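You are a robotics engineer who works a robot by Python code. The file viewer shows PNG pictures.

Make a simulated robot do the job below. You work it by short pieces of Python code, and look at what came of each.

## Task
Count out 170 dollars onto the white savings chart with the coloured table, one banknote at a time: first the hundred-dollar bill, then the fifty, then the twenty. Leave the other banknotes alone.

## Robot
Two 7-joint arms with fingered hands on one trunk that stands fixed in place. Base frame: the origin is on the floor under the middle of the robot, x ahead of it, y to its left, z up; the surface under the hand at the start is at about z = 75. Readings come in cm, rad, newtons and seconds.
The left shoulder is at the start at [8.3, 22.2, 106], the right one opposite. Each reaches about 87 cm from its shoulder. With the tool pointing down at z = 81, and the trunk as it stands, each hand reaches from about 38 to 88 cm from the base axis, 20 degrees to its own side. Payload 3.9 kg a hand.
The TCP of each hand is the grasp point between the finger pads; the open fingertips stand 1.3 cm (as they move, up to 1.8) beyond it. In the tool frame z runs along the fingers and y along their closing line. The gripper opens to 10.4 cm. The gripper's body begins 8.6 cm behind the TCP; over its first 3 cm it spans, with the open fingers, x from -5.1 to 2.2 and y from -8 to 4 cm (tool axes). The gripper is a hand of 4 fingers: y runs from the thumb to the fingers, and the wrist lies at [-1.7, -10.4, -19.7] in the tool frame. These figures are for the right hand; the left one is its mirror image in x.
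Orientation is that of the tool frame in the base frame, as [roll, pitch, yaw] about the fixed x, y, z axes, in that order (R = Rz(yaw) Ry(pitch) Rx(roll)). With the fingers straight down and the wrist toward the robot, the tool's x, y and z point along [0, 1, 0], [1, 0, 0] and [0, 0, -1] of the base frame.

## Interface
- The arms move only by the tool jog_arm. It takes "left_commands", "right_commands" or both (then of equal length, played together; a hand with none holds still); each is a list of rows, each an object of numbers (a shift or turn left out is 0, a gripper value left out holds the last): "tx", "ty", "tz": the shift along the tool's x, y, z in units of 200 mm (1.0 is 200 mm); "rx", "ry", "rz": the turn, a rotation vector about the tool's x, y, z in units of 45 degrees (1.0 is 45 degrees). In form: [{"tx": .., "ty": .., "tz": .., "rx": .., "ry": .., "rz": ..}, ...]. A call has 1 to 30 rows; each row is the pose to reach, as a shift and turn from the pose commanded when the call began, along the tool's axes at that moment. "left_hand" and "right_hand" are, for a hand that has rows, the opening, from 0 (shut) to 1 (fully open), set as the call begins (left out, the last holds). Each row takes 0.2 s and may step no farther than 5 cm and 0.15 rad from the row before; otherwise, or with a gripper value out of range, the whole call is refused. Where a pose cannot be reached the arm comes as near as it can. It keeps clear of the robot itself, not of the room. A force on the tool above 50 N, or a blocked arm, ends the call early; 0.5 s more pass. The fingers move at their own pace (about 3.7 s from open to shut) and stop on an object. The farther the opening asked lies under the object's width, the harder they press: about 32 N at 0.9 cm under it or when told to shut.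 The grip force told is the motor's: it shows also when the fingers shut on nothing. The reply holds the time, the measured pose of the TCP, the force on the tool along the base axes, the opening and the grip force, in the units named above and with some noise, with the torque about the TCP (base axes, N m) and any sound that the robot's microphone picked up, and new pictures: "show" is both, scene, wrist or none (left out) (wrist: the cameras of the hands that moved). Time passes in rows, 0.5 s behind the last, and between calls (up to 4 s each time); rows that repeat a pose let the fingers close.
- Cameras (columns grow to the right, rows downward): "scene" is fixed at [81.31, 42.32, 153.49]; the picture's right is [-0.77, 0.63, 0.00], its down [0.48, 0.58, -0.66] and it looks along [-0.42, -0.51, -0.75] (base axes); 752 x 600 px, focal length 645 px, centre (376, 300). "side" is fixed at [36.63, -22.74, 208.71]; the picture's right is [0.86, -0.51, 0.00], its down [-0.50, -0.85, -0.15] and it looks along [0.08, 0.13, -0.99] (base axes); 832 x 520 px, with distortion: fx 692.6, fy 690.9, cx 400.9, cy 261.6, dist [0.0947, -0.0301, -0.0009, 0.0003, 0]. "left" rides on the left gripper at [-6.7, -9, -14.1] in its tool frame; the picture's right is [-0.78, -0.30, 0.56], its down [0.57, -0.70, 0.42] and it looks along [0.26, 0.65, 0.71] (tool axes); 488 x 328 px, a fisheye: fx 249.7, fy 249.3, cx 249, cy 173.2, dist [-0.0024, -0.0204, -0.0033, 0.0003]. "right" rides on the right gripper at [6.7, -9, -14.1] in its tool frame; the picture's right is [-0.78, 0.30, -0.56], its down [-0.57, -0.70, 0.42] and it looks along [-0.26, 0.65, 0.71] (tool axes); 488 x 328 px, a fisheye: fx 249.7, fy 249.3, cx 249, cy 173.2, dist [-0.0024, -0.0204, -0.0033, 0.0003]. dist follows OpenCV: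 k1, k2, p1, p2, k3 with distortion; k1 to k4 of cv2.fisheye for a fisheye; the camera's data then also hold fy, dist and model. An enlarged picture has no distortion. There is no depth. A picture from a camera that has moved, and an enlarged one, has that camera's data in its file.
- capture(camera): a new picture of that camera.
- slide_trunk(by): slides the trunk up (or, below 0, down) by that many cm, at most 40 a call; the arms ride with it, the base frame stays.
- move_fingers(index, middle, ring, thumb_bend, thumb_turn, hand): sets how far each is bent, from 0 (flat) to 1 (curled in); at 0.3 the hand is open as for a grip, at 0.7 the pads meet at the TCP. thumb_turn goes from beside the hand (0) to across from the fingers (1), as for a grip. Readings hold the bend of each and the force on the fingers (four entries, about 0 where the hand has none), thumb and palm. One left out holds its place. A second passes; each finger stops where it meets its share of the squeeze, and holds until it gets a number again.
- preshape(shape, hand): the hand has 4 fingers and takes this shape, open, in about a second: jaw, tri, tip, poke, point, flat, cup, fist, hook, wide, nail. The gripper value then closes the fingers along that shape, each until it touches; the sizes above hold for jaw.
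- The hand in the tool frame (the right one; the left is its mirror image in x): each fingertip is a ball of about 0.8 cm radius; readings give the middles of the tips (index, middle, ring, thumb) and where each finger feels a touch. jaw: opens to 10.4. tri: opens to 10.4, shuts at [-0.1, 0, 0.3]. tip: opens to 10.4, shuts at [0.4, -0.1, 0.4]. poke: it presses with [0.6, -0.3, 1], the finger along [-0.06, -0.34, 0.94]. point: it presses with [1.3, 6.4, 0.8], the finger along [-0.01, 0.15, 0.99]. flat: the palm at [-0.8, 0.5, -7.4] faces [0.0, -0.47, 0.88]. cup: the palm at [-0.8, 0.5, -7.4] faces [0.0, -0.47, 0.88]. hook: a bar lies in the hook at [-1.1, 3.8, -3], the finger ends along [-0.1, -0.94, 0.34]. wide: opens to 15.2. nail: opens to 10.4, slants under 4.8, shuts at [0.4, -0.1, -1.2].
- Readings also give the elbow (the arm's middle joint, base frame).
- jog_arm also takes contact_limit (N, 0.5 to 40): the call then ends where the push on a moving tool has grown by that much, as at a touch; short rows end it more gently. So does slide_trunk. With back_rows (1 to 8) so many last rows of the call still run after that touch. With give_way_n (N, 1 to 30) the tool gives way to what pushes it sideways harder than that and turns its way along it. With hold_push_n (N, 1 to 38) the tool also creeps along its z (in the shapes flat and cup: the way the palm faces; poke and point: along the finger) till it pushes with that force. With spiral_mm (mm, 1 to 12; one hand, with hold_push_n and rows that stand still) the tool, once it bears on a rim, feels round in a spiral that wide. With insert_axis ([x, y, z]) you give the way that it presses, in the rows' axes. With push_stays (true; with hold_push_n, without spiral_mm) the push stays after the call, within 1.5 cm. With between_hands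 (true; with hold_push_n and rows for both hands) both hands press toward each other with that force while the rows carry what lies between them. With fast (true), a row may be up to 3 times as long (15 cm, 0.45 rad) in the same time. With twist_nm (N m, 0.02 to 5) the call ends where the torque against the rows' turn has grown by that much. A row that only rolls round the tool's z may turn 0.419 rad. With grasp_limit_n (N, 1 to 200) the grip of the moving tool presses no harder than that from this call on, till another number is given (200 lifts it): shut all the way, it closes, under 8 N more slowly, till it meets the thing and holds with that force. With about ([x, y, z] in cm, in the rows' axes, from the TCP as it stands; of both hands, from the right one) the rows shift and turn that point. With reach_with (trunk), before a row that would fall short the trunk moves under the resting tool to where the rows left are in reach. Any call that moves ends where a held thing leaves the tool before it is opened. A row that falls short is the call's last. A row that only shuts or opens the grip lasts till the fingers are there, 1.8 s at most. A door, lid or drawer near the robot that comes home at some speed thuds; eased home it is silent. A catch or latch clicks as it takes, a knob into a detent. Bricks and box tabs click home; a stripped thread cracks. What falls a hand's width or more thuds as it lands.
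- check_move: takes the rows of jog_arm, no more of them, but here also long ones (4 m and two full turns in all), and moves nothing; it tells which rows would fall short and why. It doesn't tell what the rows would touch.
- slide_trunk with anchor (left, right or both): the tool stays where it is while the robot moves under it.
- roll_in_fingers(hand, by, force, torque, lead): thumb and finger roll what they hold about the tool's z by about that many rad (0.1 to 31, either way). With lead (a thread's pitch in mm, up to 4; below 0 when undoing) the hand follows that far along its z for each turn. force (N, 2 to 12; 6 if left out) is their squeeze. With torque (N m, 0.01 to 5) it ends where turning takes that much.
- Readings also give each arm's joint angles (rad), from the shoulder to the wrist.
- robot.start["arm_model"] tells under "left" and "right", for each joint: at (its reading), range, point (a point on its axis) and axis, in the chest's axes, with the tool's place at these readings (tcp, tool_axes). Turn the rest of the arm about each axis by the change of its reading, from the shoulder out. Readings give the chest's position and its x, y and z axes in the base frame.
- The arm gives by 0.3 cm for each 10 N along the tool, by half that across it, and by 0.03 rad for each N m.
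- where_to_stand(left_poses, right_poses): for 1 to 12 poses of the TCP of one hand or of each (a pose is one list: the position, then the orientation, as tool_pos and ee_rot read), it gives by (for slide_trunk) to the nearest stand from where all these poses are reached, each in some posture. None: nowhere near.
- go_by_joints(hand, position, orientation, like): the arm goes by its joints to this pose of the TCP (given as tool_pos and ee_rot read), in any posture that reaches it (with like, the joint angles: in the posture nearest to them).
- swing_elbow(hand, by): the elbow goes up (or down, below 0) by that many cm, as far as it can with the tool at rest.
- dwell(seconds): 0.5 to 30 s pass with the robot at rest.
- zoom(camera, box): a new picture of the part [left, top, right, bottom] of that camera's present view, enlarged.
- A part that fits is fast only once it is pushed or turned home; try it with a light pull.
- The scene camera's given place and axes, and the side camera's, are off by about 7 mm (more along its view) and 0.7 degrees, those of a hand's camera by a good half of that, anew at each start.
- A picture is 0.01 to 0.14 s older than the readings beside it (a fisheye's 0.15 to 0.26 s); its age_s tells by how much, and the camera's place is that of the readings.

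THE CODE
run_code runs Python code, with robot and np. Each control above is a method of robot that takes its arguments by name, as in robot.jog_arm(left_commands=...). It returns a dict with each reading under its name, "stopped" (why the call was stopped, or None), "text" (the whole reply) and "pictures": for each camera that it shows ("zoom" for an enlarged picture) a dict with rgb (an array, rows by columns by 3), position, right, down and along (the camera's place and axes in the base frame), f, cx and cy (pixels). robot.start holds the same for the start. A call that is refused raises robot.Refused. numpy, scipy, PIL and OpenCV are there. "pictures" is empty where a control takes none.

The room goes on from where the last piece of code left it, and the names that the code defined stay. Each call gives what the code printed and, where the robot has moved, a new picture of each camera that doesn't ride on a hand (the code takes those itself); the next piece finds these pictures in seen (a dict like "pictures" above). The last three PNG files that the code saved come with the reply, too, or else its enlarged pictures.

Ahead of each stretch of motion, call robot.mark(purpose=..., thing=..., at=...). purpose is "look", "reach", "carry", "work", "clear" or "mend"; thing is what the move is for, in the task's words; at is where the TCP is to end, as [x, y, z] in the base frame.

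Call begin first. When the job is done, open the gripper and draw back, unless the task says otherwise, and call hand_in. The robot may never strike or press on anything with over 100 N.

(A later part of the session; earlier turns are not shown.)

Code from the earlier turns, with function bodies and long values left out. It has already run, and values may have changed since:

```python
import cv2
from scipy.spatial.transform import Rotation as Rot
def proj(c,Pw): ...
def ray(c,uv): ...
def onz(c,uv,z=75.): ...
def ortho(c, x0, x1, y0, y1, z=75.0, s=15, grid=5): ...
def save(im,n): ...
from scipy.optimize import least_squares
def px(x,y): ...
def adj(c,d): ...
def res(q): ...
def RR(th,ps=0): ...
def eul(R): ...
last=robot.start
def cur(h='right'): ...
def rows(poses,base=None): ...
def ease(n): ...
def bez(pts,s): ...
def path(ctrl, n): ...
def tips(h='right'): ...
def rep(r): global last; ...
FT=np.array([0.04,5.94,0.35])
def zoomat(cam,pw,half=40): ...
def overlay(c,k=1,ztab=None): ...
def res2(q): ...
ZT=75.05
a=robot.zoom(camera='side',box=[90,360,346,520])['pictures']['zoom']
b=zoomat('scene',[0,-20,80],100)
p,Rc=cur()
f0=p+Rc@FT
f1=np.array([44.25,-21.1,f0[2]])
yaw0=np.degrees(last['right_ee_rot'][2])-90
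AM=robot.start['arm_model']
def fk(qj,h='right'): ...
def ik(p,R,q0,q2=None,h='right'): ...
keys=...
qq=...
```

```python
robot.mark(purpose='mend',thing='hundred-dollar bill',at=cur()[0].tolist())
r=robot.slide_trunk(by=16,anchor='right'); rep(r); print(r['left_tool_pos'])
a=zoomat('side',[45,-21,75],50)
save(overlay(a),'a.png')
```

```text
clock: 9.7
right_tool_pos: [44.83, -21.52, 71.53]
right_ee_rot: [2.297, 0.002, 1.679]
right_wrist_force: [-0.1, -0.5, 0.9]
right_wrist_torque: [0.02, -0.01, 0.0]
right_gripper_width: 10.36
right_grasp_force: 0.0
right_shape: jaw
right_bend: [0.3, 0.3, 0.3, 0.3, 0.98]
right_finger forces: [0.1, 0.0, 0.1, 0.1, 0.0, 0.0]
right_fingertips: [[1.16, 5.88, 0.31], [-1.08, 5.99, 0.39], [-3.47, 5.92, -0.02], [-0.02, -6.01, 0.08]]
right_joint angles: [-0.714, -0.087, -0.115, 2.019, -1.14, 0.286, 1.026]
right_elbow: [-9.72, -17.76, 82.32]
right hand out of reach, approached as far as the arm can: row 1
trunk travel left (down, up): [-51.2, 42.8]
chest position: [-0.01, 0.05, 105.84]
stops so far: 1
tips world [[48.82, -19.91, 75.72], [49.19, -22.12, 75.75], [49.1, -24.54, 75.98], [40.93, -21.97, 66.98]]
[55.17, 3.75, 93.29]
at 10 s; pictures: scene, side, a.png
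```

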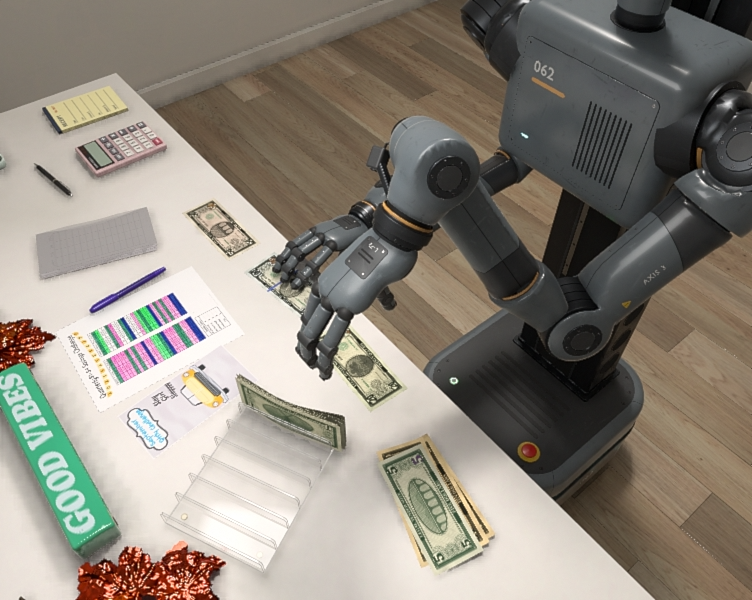

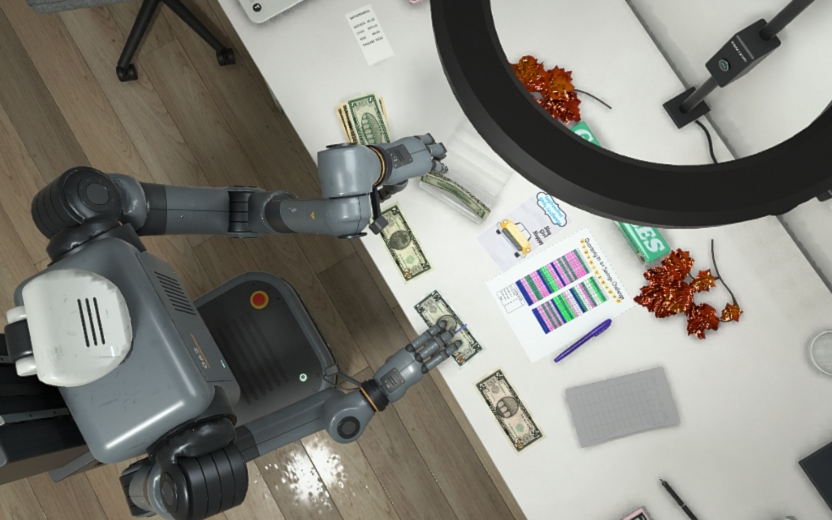

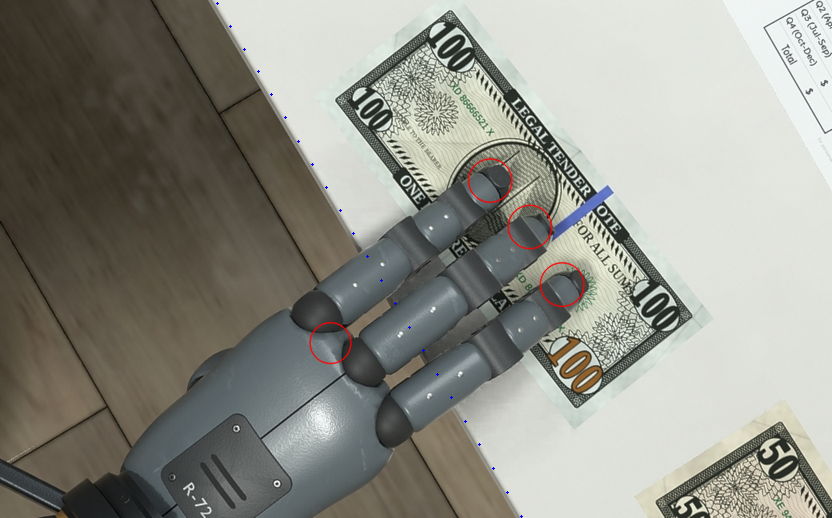

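```python
def jac(qj):
    p0,T0=fk(qj); J=np.zeros((6,7))
    for i in range(7):
        d=np.zeros(7); d[i]=1e-5; p1,T1=fk(qj+d)
        J[:,i]=np.r_[p1[7]-p0[7],Rot.from_matrix(T1@T0.T).as_rotvec()]/1e-5
    return J
def track(qj,poses,dz=0):
    qj=np.array(qj,float)
    for p_,R_ in poses:
        for it in range(3):
            pts,T=fk(qj); e=np.r_[np.asarray(p_)-[0,0,dz]-pts[7],Rot.from_matrix(R_@T.T).as_rotvec()]
            qj=qj+np.linalg.pinv(jac(qj))@e
    return qj
p,Rc=cur(); f0=p+Rc@FT; q0=np.array(last['right_joint angles'])
th0=180-np.degrees(last['right_ee_rot'][0]); yaw0=np.degrees(last['right_ee_rot'][2])-90
for th1,y1 in ((48,0),(48,6),(56,6),(40,6),(48,14)):
    ps=[]
    for s in ease(10):
        Rk=RR(th0+(th1-th0)*s,yaw0+(y1-yaw0)*s); ps.append((f0+(f1-f0)*s-Rk@FT,Rk))
    p2=path([[*ps[-1][0],th1,y1],[42.4,-21.1,75.5,60,y1]],6)
    p3=path([[42.4,-21.1,75.5,60,y1],[42.4,-21.1,86,50,y1],[65,-26,90,30,0],[75,-26.4,81,25,0]],12)
    qa=track(q0,ps); qb=track(qa,p2); qc=track(qb,p3)
    print(th1,y1,[ (x.round(2).tolist(),fk(x)[0][3].round(1).tolist()) for x in (qa,qb,qc)])
    print('   ',robot.check_move(right_commands=rows(ps+p2+p3))['text'].split('\n')[0])
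```

```text
48 0 [([-0.96, -0.31, -0.19, 2.11, -1.12, 0.38, 0.83], [-12.1, -10.3, 86.5]), ([-0.89, -0.43, -0.15, 2.07, -1.02, 0.56, 0.67], [-9.2, -7.8, 85.8]), ([0.6, 0.81, -0.63, 1.54, 0.24, -0.75, 0.89], [24.7, -40.2, 90.7])]
    every row is in reach
48 6 [([-0.89, -0.15, -0.13, 2.1, -1.11, 0.39, 0.95], [-12.9, -15.2, 85.1]), ([-0.83, -0.29, -0.1, 2.07, -1.01, 0.57, 0.78], [-10.2, -11.8, 84.2]), ([0.68, 0.94, -0.81, 1.54, 0.24, -0.7, 1.08], [25.3, -42.2, 93.9])]
    every row is in reach
56 6 [([-0.85, -0.29, -0.07, 1.99, -0.99, 0.6, 0.75], [-10.6, -11.7, 84.5]), ([-0.83, -0.3, -0.1, 2.06, -1.01, 0.57, 0.78], [-10.1, -11.7, 84.2]), ([0.68, 0.94, -0.81, 1.54, 0.24, -0.7, 1.08], [25.3, -42.2, 93.9])]
    every row is in reach
40 6 [([-0.87, 0.22, -0.21, 2.2, -1.21, 0.05, 1.28], [-14.7, -25.4, 85.8]), ([-0.83, -0.31, -0.09, 2.06, -1.03, 0.58, 0.8], [-10.0, -11.4, 84.3]), ([0.68, 0.93, -0.8, 1.54, 0.24, -0.7, 1.06], [25.3, -42.1, 93.7])]
    every row is in reach
48 14 [([-0.82, 0.04, -0.07, 2.07, -1.08, 0.44, 1.08], [-13.0, -21.0, 84.0]), ([-0.77, -0.12, -0.06, 2.04, -0.98, 0.6, 0.9], [-10.6, -17.0, 82.8]), ([0.77, 1.03, -0.98, 1.55, 0.24, -0.66, 1.23], [25.9, -43.2, 96.8])]
    every row is in reach
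at 10 s; pictures: scene, side
```

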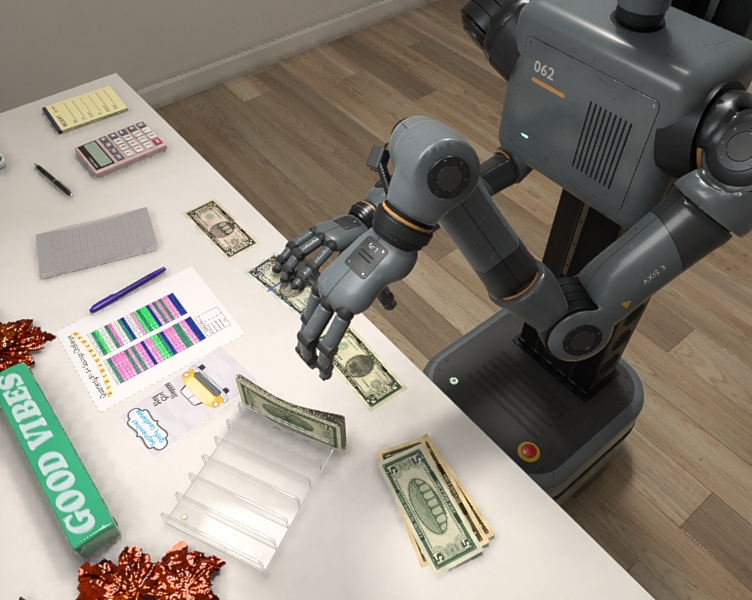

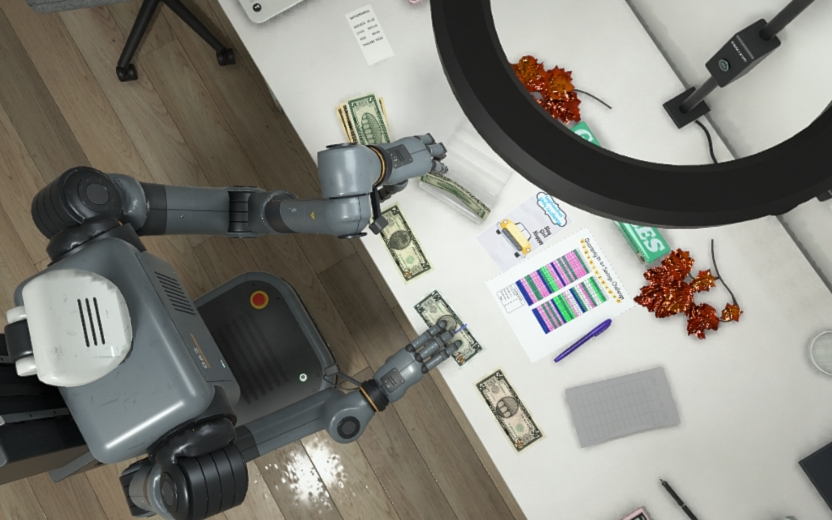

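```python
p,Rc=cur(); f0=p+Rc@FT
f1=np.array([44.25,f0[1],f0[2]])
ps=[]
for i,s in enumerate(ease(11)):
    Rk=Rot.from_euler('z',-1*s,degrees=True).as_matrix()@Rc
    ps.append((f0+(f1-f0)*s-Rk@FT-[0,0,.14],Rk))
robot.mark(purpose='work',thing='hundred-dollar bill',at=ps[-1][0].tolist())
r=robot.jog_arm(right_commands=rows(ps)); rep(r)
w=robot.capture(camera='right')['pictures']['right']
a=zoomat('side',[44,-21,75],50); b=zoomat('scene',[44,-21,75],50)
save(overlay(a),'a.png');save(overlay(b),'b.png');save(overlay(w,2),'w.png')
```

```text
clock: 12.3
right_tool_pos: [39.97, -21.44, 71.47]
right_ee_rot: [2.29, -0.002, 1.662]
right_wrist_force: [0.8, 0.3, 4.4]
right_wrist_torque: [0.04, -0.11, 0.03]
right_gripper_width: 10.29
right_grasp_force: 0.0
right_shape: jaw
right_bend: [0.3, 0.3, 0.3, 0.3, 0.98]
right_finger forces: [0.2, 0.1, 0.0, 0.0, 0.0, 0.0]
right_fingertips: [[1.15, 5.79, 0.29], [-1.08, 5.99, 0.39], [-3.47, 5.92, -0.02], [-0.02, -6.01, 0.08]]
right_joint angles: [-0.894, -0.028, -0.241, 2.133, -0.754, 0.257, 0.63]
right_elbow: [-13.96, -18.49, 85.15]
right joints allow a turn about the tool's z of: [0.0, -5.411]
trunk travel left (down, up): [-51.2, 42.8]
chest position: [-0.02, 0.02, 105.88]
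stops so far: 1
tips world [[43.88, -19.94, 75.64], [44.29, -22.14, 75.72], [44.16, -24.55, 75.93], [36.09, -21.81, 66.9]]
at 12 s; pictures: scene, side, a.png, b.png, w.png
```

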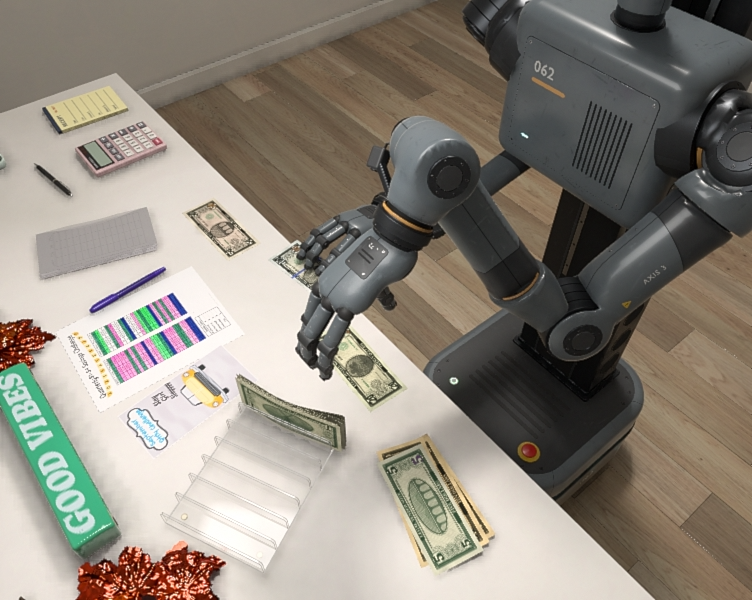

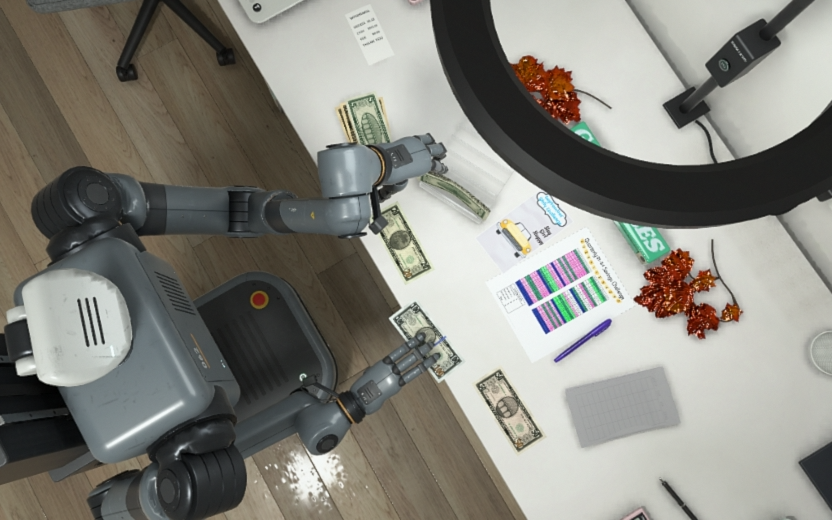

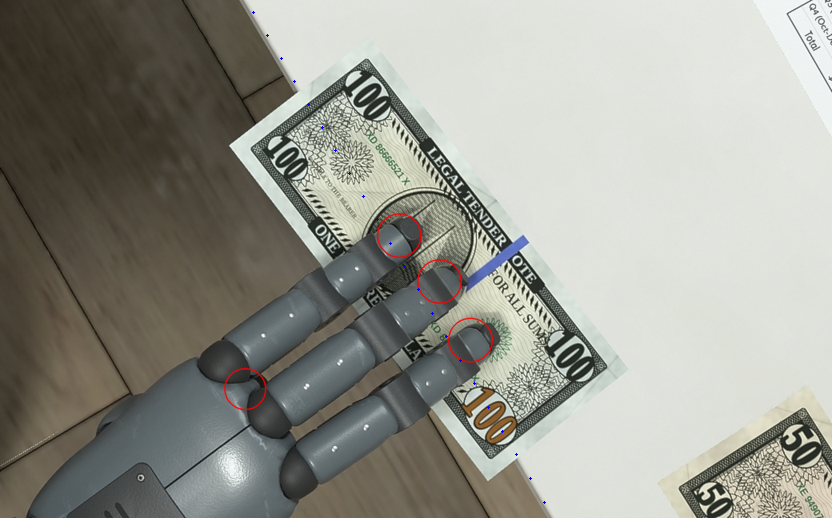

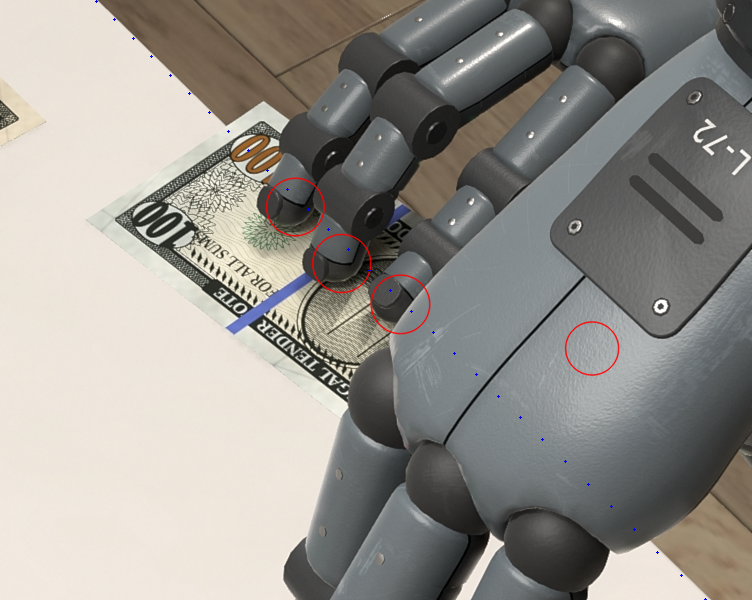

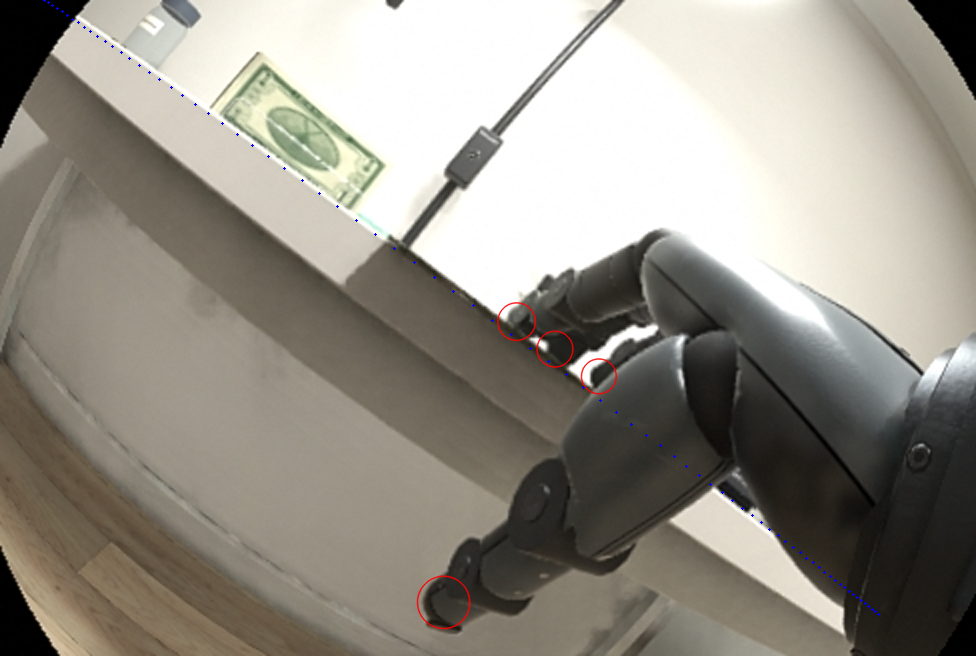

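```python
cn=onz(a,[(229,146),(370,37),(627,367),(487,481)],ZT); print(cn.round(2),cn.mean(0))
print(onz(a,[(243,0),(297,92),(521,460),(555,517)],ZT).round(2), onz(b,[(97,0),(222,125),(630,527),(712,599)],ZT).round(2))
save(ortho(a,38,52,-32,-10,z=ZT,s=40,grid=1),'a.png')
```

```text
[[ 40.16 -13.83  75.05]
 [ 46.77 -13.    75.05]
 [ 48.67 -28.34  75.05]
 [ 42.08 -29.26  75.05]] [ 44.42098197 -21.10768086  75.05      ]
[[ 43.38  -9.38  75.05]
 [ 43.37 -13.39  75.05]
 [ 43.55 -29.24  75.05]
 [ 43.56 -31.64  75.05]] [[ 43.42 -36.06  75.05]
 [ 43.48 -29.35  75.05]
 [ 43.53 -10.15  75.05]
 [ 43.35  -6.91  75.05]]
at 12 s; pictures: a.png
```

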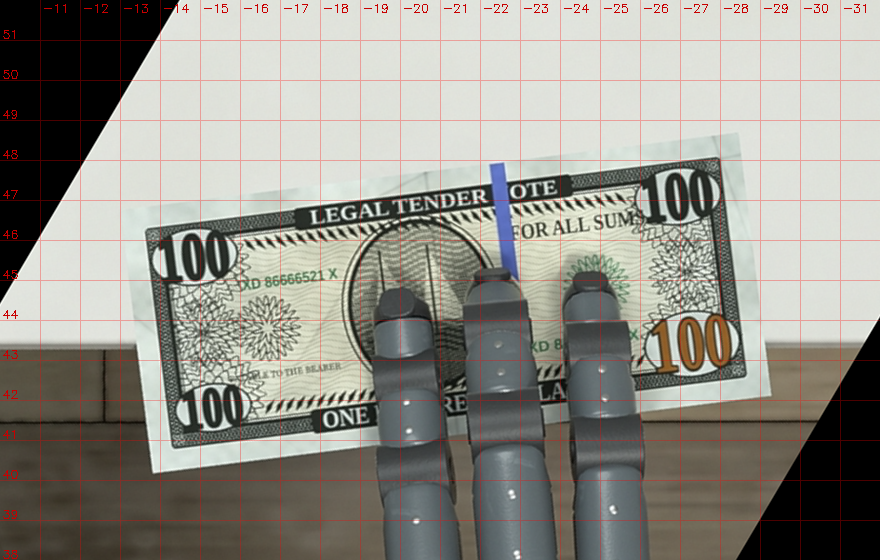

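```python
def ang():
    return 180-np.degrees(last['right_ee_rot'][0]), np.degrees(last['right_ee_rot'][2])-90
p,Rc=cur(); th0,yaw0=ang()
G=np.array([42.45,-21.1,75.65])
robot.mark(purpose='reach',thing='hundred-dollar bill',at=G.tolist())
mid=[*(p+[.3,.05,1.3]),51,6]
ps=path([[*p,th0,yaw0],[*(p+[0,0,.8]),th0,yaw0],mid],3)
r=robot.jog_arm(right_commands=rows(ps)); last=r; print(r['stopped'])
if not r['stopped']:
    ps=path([[*cur()[0],*ang()],[*G,60,7]],10)
    r=robot.jog_arm(right_commands=rows(ps),right_hand=.25,grasp_limit_n=8); rep(r)
w=robot.capture(camera='right')['pictures']['right']
a=zoomat('side',[44,-21,75],50); b=zoomat('scene',[44,-21,75],50)
save(overlay(a),'a.png');save(overlay(b),'b.png');save(overlay(w,2),'w.png')
```

```text
None
clock: 15.6
right_tool_pos: [42.62, -20.9, 75.69]
right_ee_rot: [2.1, -0.001, 1.694]
right_wrist_force: [0.1, 0.3, -0.2]
right_wrist_torque: [-0.02, 0.01, -0.03]
right_gripper_width: 2.81
right_grasp_force: 0.1
right_shape: jaw
right_bend: [0.61, 0.6, 0.6, 0.59, 1.0]
right_finger forces: [0.0, 0.0, 0.1, 0.0, 0.1, 0.1]
right_fingertips: [[0.87, 2.07, 0.36], [-1.12, 2.1, 0.39], [-3.09, 2.09, 0.01], [-0.03, -2.26, 0.29]]
right_joint angles: [-0.817, -0.023, -0.241, 2.133, -0.571, 0.365, 0.466]
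right_elbow: [-12.51, -18.76, 83.97]
right joints allow a turn about the tool's z of: [0.0, -5.236]
trunk travel left (down, up): [-51.2, 42.8]
chest position: [0.01, 0.03, 105.89]
stops so far: 1
tips world [[43.86, -19.87, 77.3], [44.14, -21.84, 77.3], [44.06, -23.84, 77.49], [41.74, -21.04, 73.59]]
at 16 s; pictures: scene, side, a.png, b.png, w.png
```

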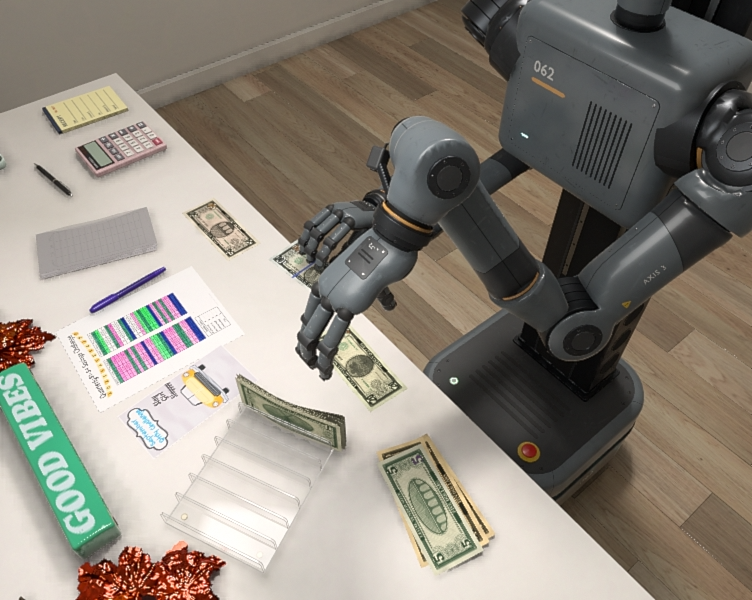

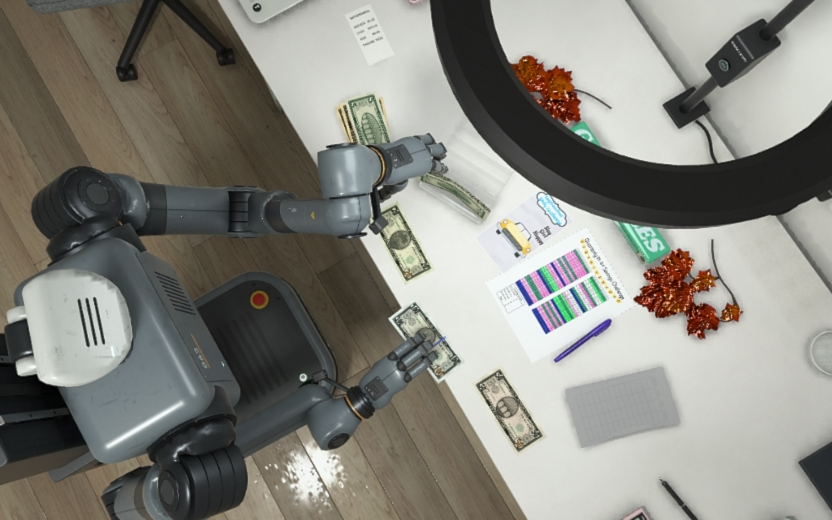

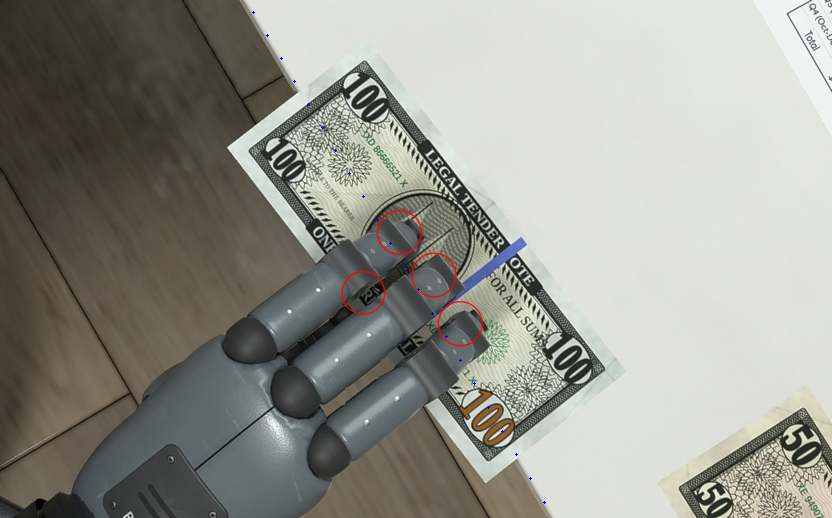

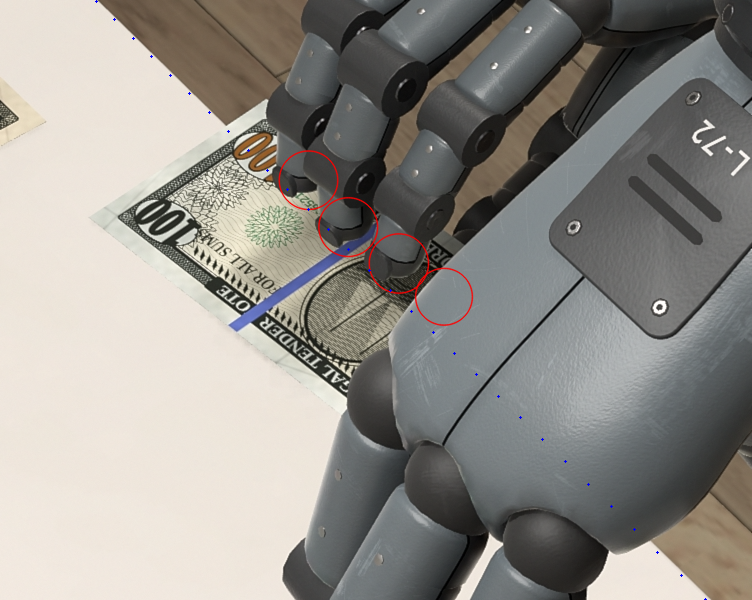

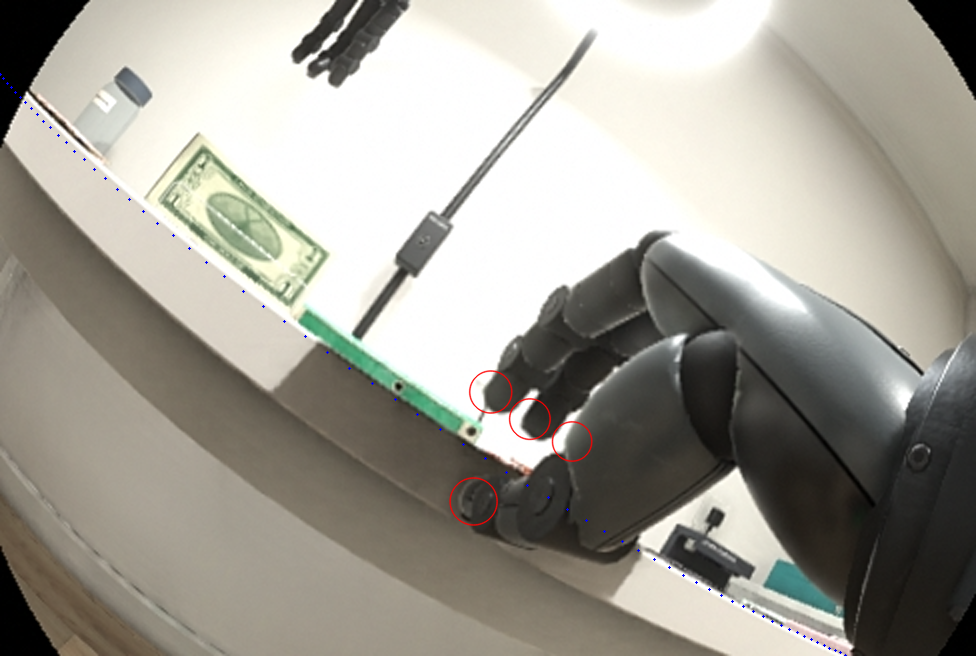

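```python
p,Rc=cur()
ps=[(p+[-.12,0,-.1],Rc)]*7
r=robot.jog_arm(right_commands=rows(ps),right_hand=0,grasp_limit_n=8); rep(r)
def look(c,h=50):
    global a,b,w
    w=robot.capture(camera='right')['pictures']['right']
    a=zoomat('side',c,h); b=zoomat('scene',c,h)
    save(a['rgb'],'a.png');save(b['rgb'],'b.png');save(cv2.resize(w['rgb'],None,fx=2,fy=2,interpolation=cv2.INTER_CUBIC),'w.png')
look([44,-21,75])
```

```text
clock: 17.5
right_tool_pos: [42.54, -20.93, 75.66]
right_ee_rot: [2.097, 0.001, 1.694]
right_wrist_force: [0.1, 0.1, 2.9]
right_mean force: [0.11, 0.03, 0.77]
right_wrist_torque: [-0.02, -0.02, 0.05]
right_gripper_width: 0.0
right_grasp_force: 8.1
right_shape: jaw
right_bend: [0.7, 0.71, 0.72, 0.7, 1.0]
right_finger forces: [0.1, 0.0, 0.0, 0.0, 0.0, 0.0]
right_fingertips: [[0.74, 0.11, 0.32], [-1.11, 0.32, 0.52], [-2.92, -0.03, 0.02], [-0.05, -1.14, 0.43]]
right_joint angles: [-0.822, -0.024, -0.241, 2.131, -0.571, 0.372, 0.464]
right_elbow: [-12.37, -18.89, 84.18]
right joints allow a turn about the tool's z of: [0.0, -5.236]
trunk travel left (down, up): [-51.2, 42.8]
chest position: [-0.01, 0.05, 105.93]
stops so far: 1
tips world [[42.78, -20.15, 75.59], [43.28, -21.96, 75.68], [42.9, -23.83, 75.63], [42.35, -21.01, 74.46]]
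at 18 s; pictures: scene, side, a.png, b.png, w.png
```

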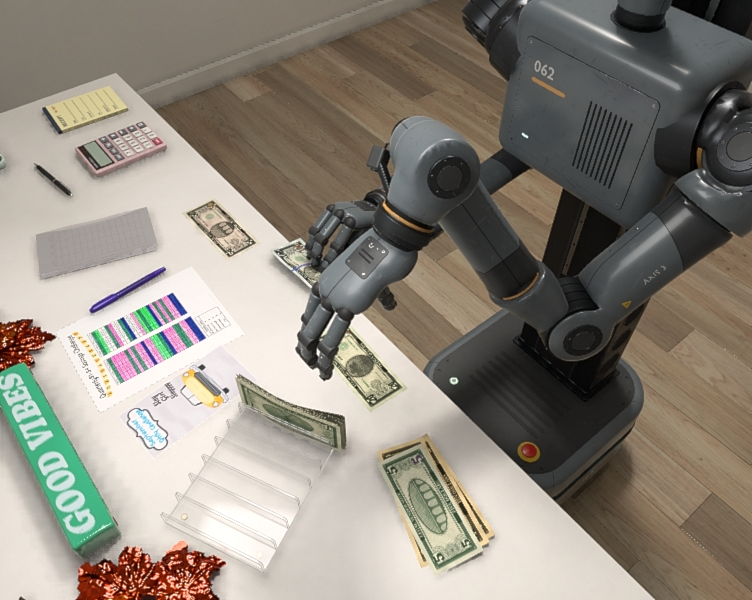

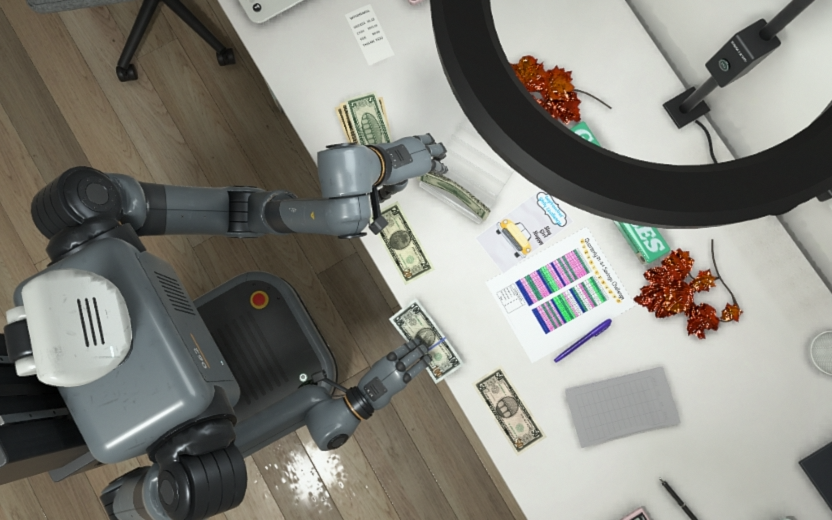

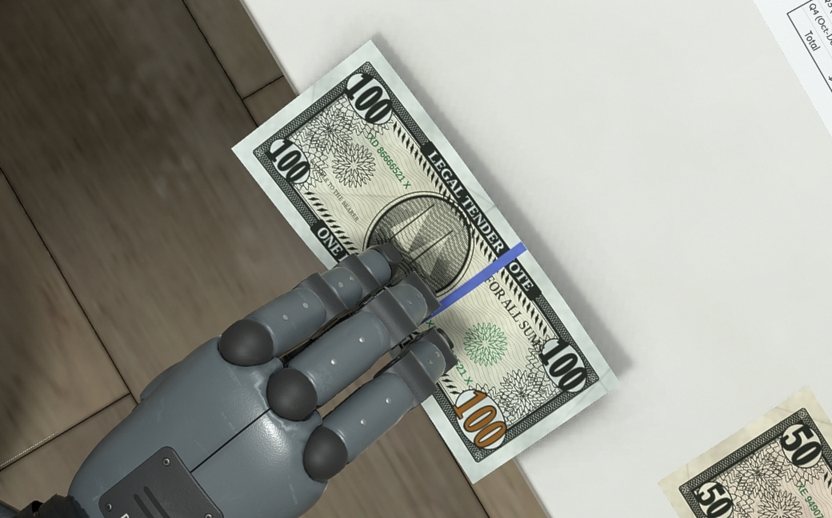

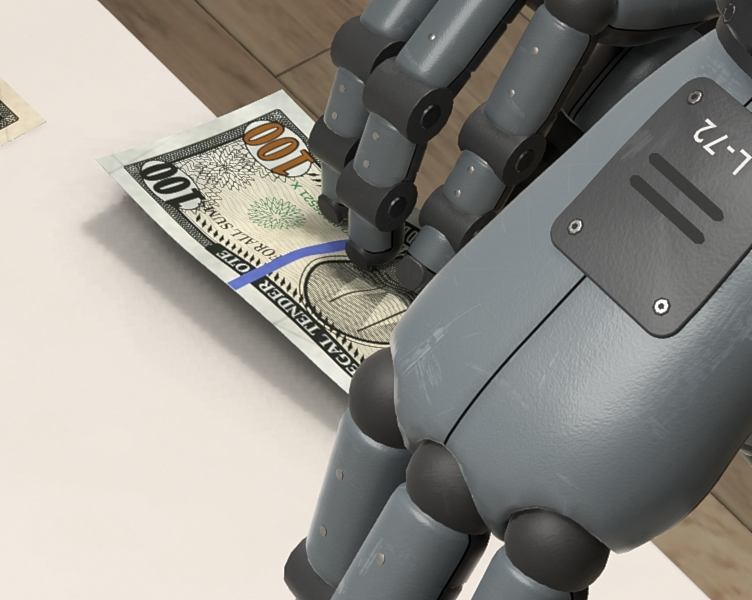

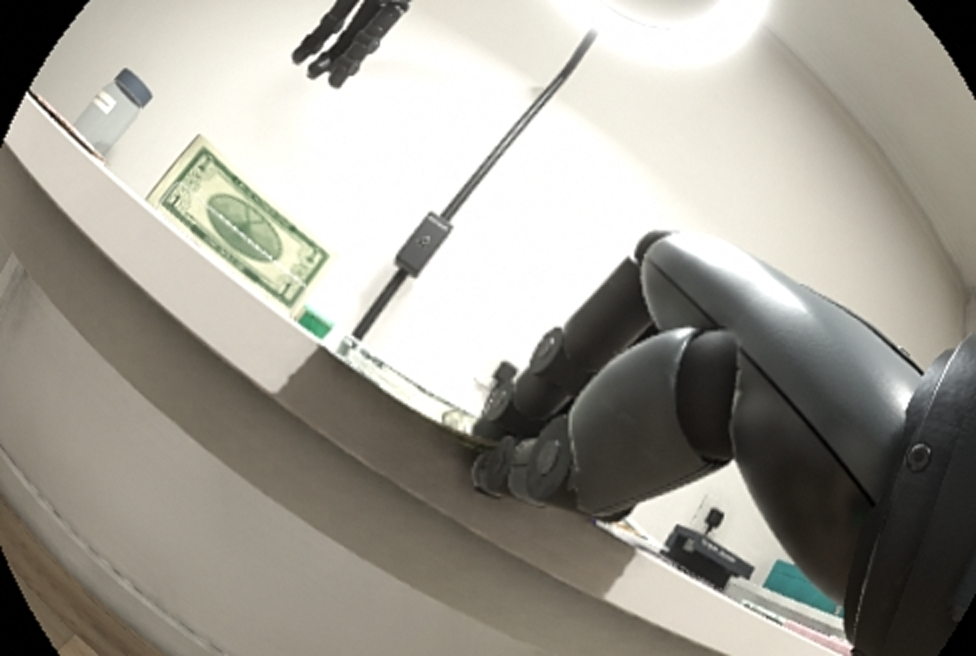

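```python
p,Rc=cur(); th0,yaw0=ang()
ps=path([[*p,th0,yaw0],[p[0]-.2,p[1],80,58,yaw0],[45,-21.5,83,52,5],[54,-23.5,84,42,2]],10)
rw=rows(ps); ck=robot.check_move(right_commands=rw)['text']; print(ck)
if ck.startswith('every'):
    robot.mark(purpose='carry',thing='hundred-dollar bill',at=[73,-26.4,79])
    r=robot.jog_arm(right_commands=rw); rep(r)
    look(cur()[0]+[2,0,-1])
```

```text
every row is in reach
right fingertips at the last pose, as now bent (base frame): [[54.2, -22.9, 83.8], [54.5, -24.7, 83.8], [54.0, -26.5, 84.0], [53.4, -23.7, 83.0]]
clock: 20.2
right_tool_pos: [53.87, -23.82, 84.1]
right_ee_rot: [2.405, 0.002, 1.604]
right_wrist_force: [0.6, -0.2, 0.1]
right_wrist_torque: [-0.01, -0.02, 0.0]
right_gripper_width: 0.0
right_grasp_force: 7.9
right_shape: jaw
right_bend: [0.7, 0.71, 0.72, 0.7, 1.0]
right_finger forces: [0.0, 0.0, 0.1, 0.1, 0.0, 0.0]
right_fingertips: [[0.74, 0.11, 0.32], [-1.15, 0.01, 0.45], [-2.92, -0.03, 0.02], [-0.11, -1.03, 0.37]]
right_joint angles: [-0.271, 0.48, -0.262, 2.299, -0.328, -0.639, 0.705]
right_elbow: [1.67, -35.24, 80.27]
right joints allow a turn about the tool's z of: [0.698, -1.222]
trunk travel left (down, up): [-51.2, 42.8]
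chest position: [-0.0, 0.04, 105.9]
stops so far: 1
tips world [[54.14, -23.07, 83.94], [54.22, -24.96, 83.78], [53.96, -26.74, 84.07], [53.36, -23.95, 83.13]]
at 20 s; pictures: scene, side, a.png, b.png, w.png
```

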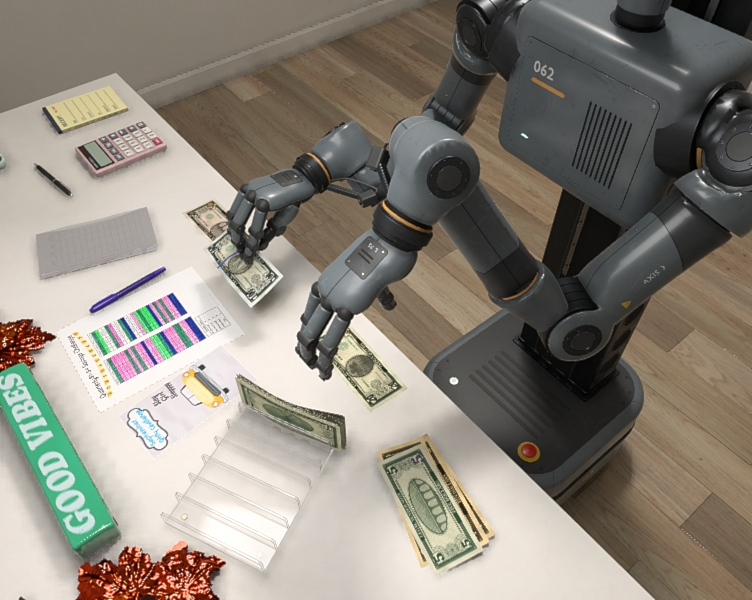

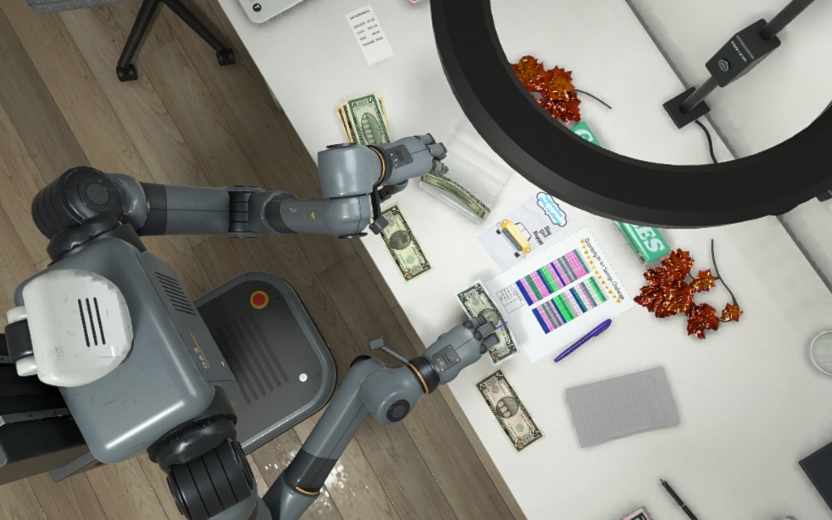

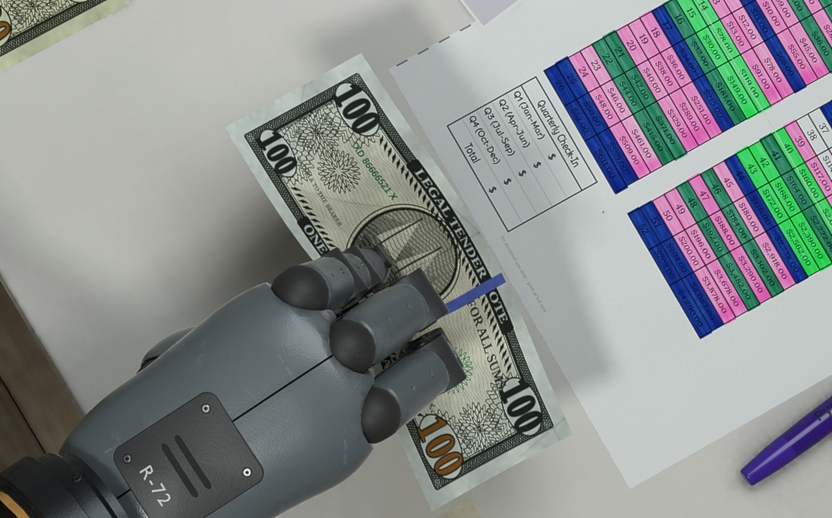

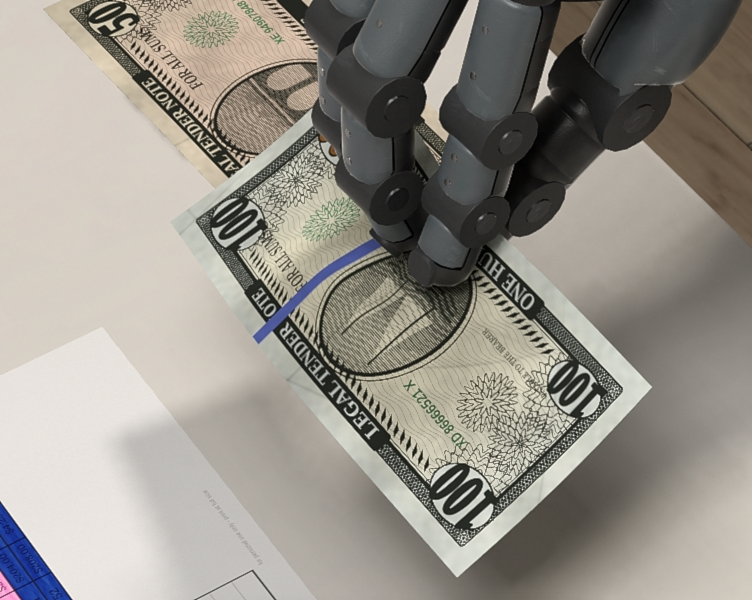

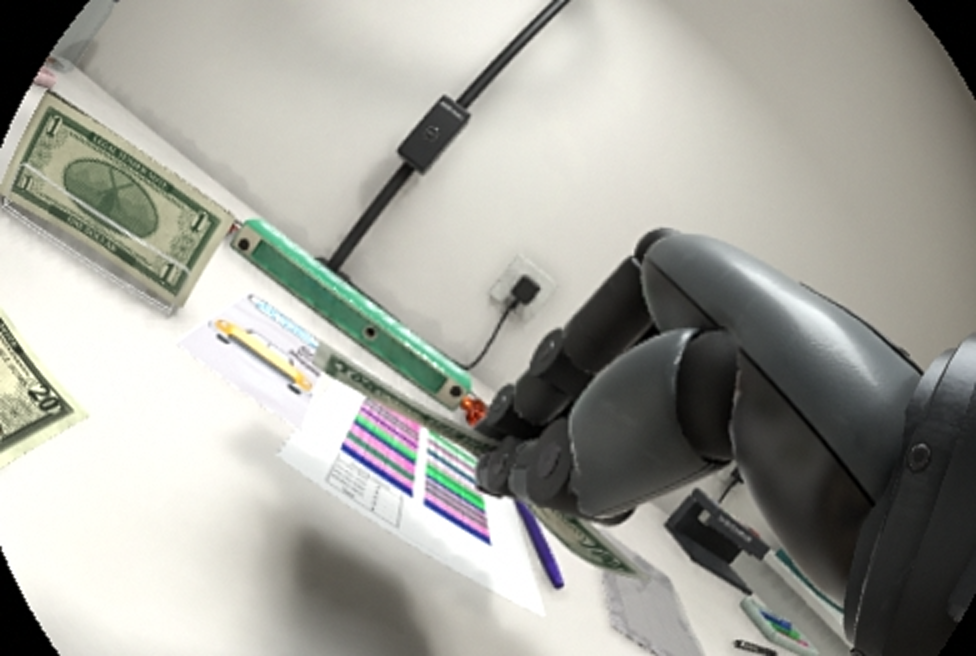

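```python
def tri(*cu):
    A=np.zeros((3,3));bb=np.zeros(3)
    for c,uv in cu:
        d=ray(c,uv)[0];M=np.eye(3)-np.outer(d,d);A+=M;bb+=M@c['position']
    x=np.linalg.solve(A,bb); return x
p,Rc=cur(); NT=[]
for nm,u1,u2 in [('nl',(225,126),(653,387)),('fl',(360,53),(456,577)),('fr',(572,435),(171,220)),('fb',(502,278),(256,339))]:
    x=tri((a,u1),(b,u2)); NT.append(Rc.T@(x-p)); print(nm,x.round(2),NT[-1].round(2),(proj(a,x)-u1).round(1))
NT=np.array(NT)
for th in (20,25,30,35,40):
    print(th,(NT@RR(th,0).T).round(1).tolist())
    pp=np.array([73,-26.4,78.5]); qq=track(last['right_joint angles'],path([[*p,*ang()],[*pp,th,0]],10)); print('   ',qq.round(2),fk(qq)[0][3:7].round(1).tolist())
```

```text
nl [ 52.39 -16.4   83.81] [ 7.46 -1.1  -0.62] [-0.6 -0.2]
fl [ 58.35 -16.5   80.93] [7.18 1.38 5.51] [ 0.9 -0.2]
fr [ 57.68 -31.94  80.75] [-8.23  0.36  4.87] [ 0.4 -0.2]
fb [ 58.36 -25.94  81.57] [-2.27  1.57  4.85] [ 0.9 -0.2]
20 [[-1.2, 7.5, 0.2], [3.2, 7.2, -4.7], [2.0, -8.2, -4.5], [3.1, -2.3, -4.0]]
    [ 0.48  0.58 -0.37  1.55  0.23 -0.9   0.58] [[23.4, -35.9, 85.7], [34.2, -32.8, 85.7], [56.5, -28.1, 93.4], [61.1, -28.1, 90.4]]
25 [[-1.3, 7.5, 0.1], [3.6, 7.2, -4.4], [2.4, -8.2, -4.3], [3.5, -2.3, -3.7]]
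    [ 0.43  0.56 -0.36  1.57  0.13 -0.8   0.61] [[22.0, -35.6, 84.5], [32.9, -32.6, 84.3], [55.2, -28.1, 91.9], [60.1, -28.1, 89.3]]
30 [[-1.3, 7.5, -0.0], [3.9, 7.2, -4.1], [2.7, -8.2, -4.0], [3.8, -2.3, -3.4]]
    [ 0.37  0.52 -0.33  1.57  0.02 -0.7   0.65] [[20.7, -35.0, 83.4], [31.7, -32.2, 82.9], [54.1, -28.1, 90.3], [59.2, -28.1, 88.1]]
35 [[-1.3, 7.5, -0.1], [4.3, 7.2, -3.7], [3.1, -8.2, -3.8], [4.1, -2.3, -3.1]]
    [ 0.33  0.47 -0.3   1.56 -0.1  -0.59  0.68] [[19.6, -33.9, 82.2], [30.6, -31.4, 81.4], [53.2, -28.1, 88.6], [58.4, -28.1, 86.9]]
40 [[-1.2, 7.5, -0.2], [4.6, 7.2, -3.3], [3.4, -8.2, -3.5], [4.3, -2.3, -2.7]]
    [ 0.29  0.4  -0.25  1.54 -0.23 -0.47  0.71] [[18.5, -32.3, 81.0], [29.5, -30.2, 79.8], [52.4, -28.1, 86.8], [57.7, -28.1, 85.6]]
at 20 s; pictures: none, as the robot has not moved
```

```python
p,Rc=cur(); th0,yaw0=ang()
T1=[74.6,-26.15,78.9]
ps=path([[*p,th0,yaw0],[64,-25.3,85,33,3],[73.5,-26.15,84,25,3],[*T1,25,3]],12)
rw=rows(ps); ck=robot.check_move(right_commands=rw)['text']; print(ck)
if ck.startswith('every'):
    robot.mark(purpose='carry',thing='hundred-dollar bill',at=T1)
    r=robot.jog_arm(right_commands=rw); rep(r)
    look(cur()[0]+[0,0,-2])
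```

```text
every row is in reach
right fingertips at the last pose, as now bent (base frame): [[74.8, -25.1, 78.5], [74.9, -26.9, 78.4], [74.8, -28.7, 78.7], [73.9, -26.0, 77.9]]
clock: 23.3
right_tool_pos: [74.65, -25.82, 78.59]
right_ee_rot: [2.706, 0.0, 1.626]
right_wrist_force: [0.2, 0.8, -0.3]
right_wrist_torque: [-0.01, 0.03, -0.01]
right_gripper_width: 0.0
right_grasp_force: 8.1
right_shape: jaw
right_bend: [0.7, 0.71, 0.72, 0.7, 1.0]
right_finger forces: [0.1, 0.0, 0.1, 0.1, 0.0, 0.1]
right_fingertips: [[0.74, 0.11, 0.32], [-1.15, 0.01, 0.45], [-2.92, -0.03, 0.02], [-0.11, -0.88, 0.4]]
right_joint angles: [0.485, 0.578, -0.386, 1.503, 0.22, -0.752, 0.559]
right_elbow: [23.57, -35.73, 85.48]
right joints allow a turn about the tool's z of: [2.269, -1.745]
trunk travel left (down, up): [-51.2, 42.8]
chest position: [0.01, 0.03, 105.95]
stops so far: 1
tips world [[74.84, -25.07, 78.35], [74.91, -26.96, 78.19], [74.79, -28.74, 78.56], [74.03, -25.96, 77.86]]
at 23 s; pictures: scene, side, a.png, b.png, w.png
```

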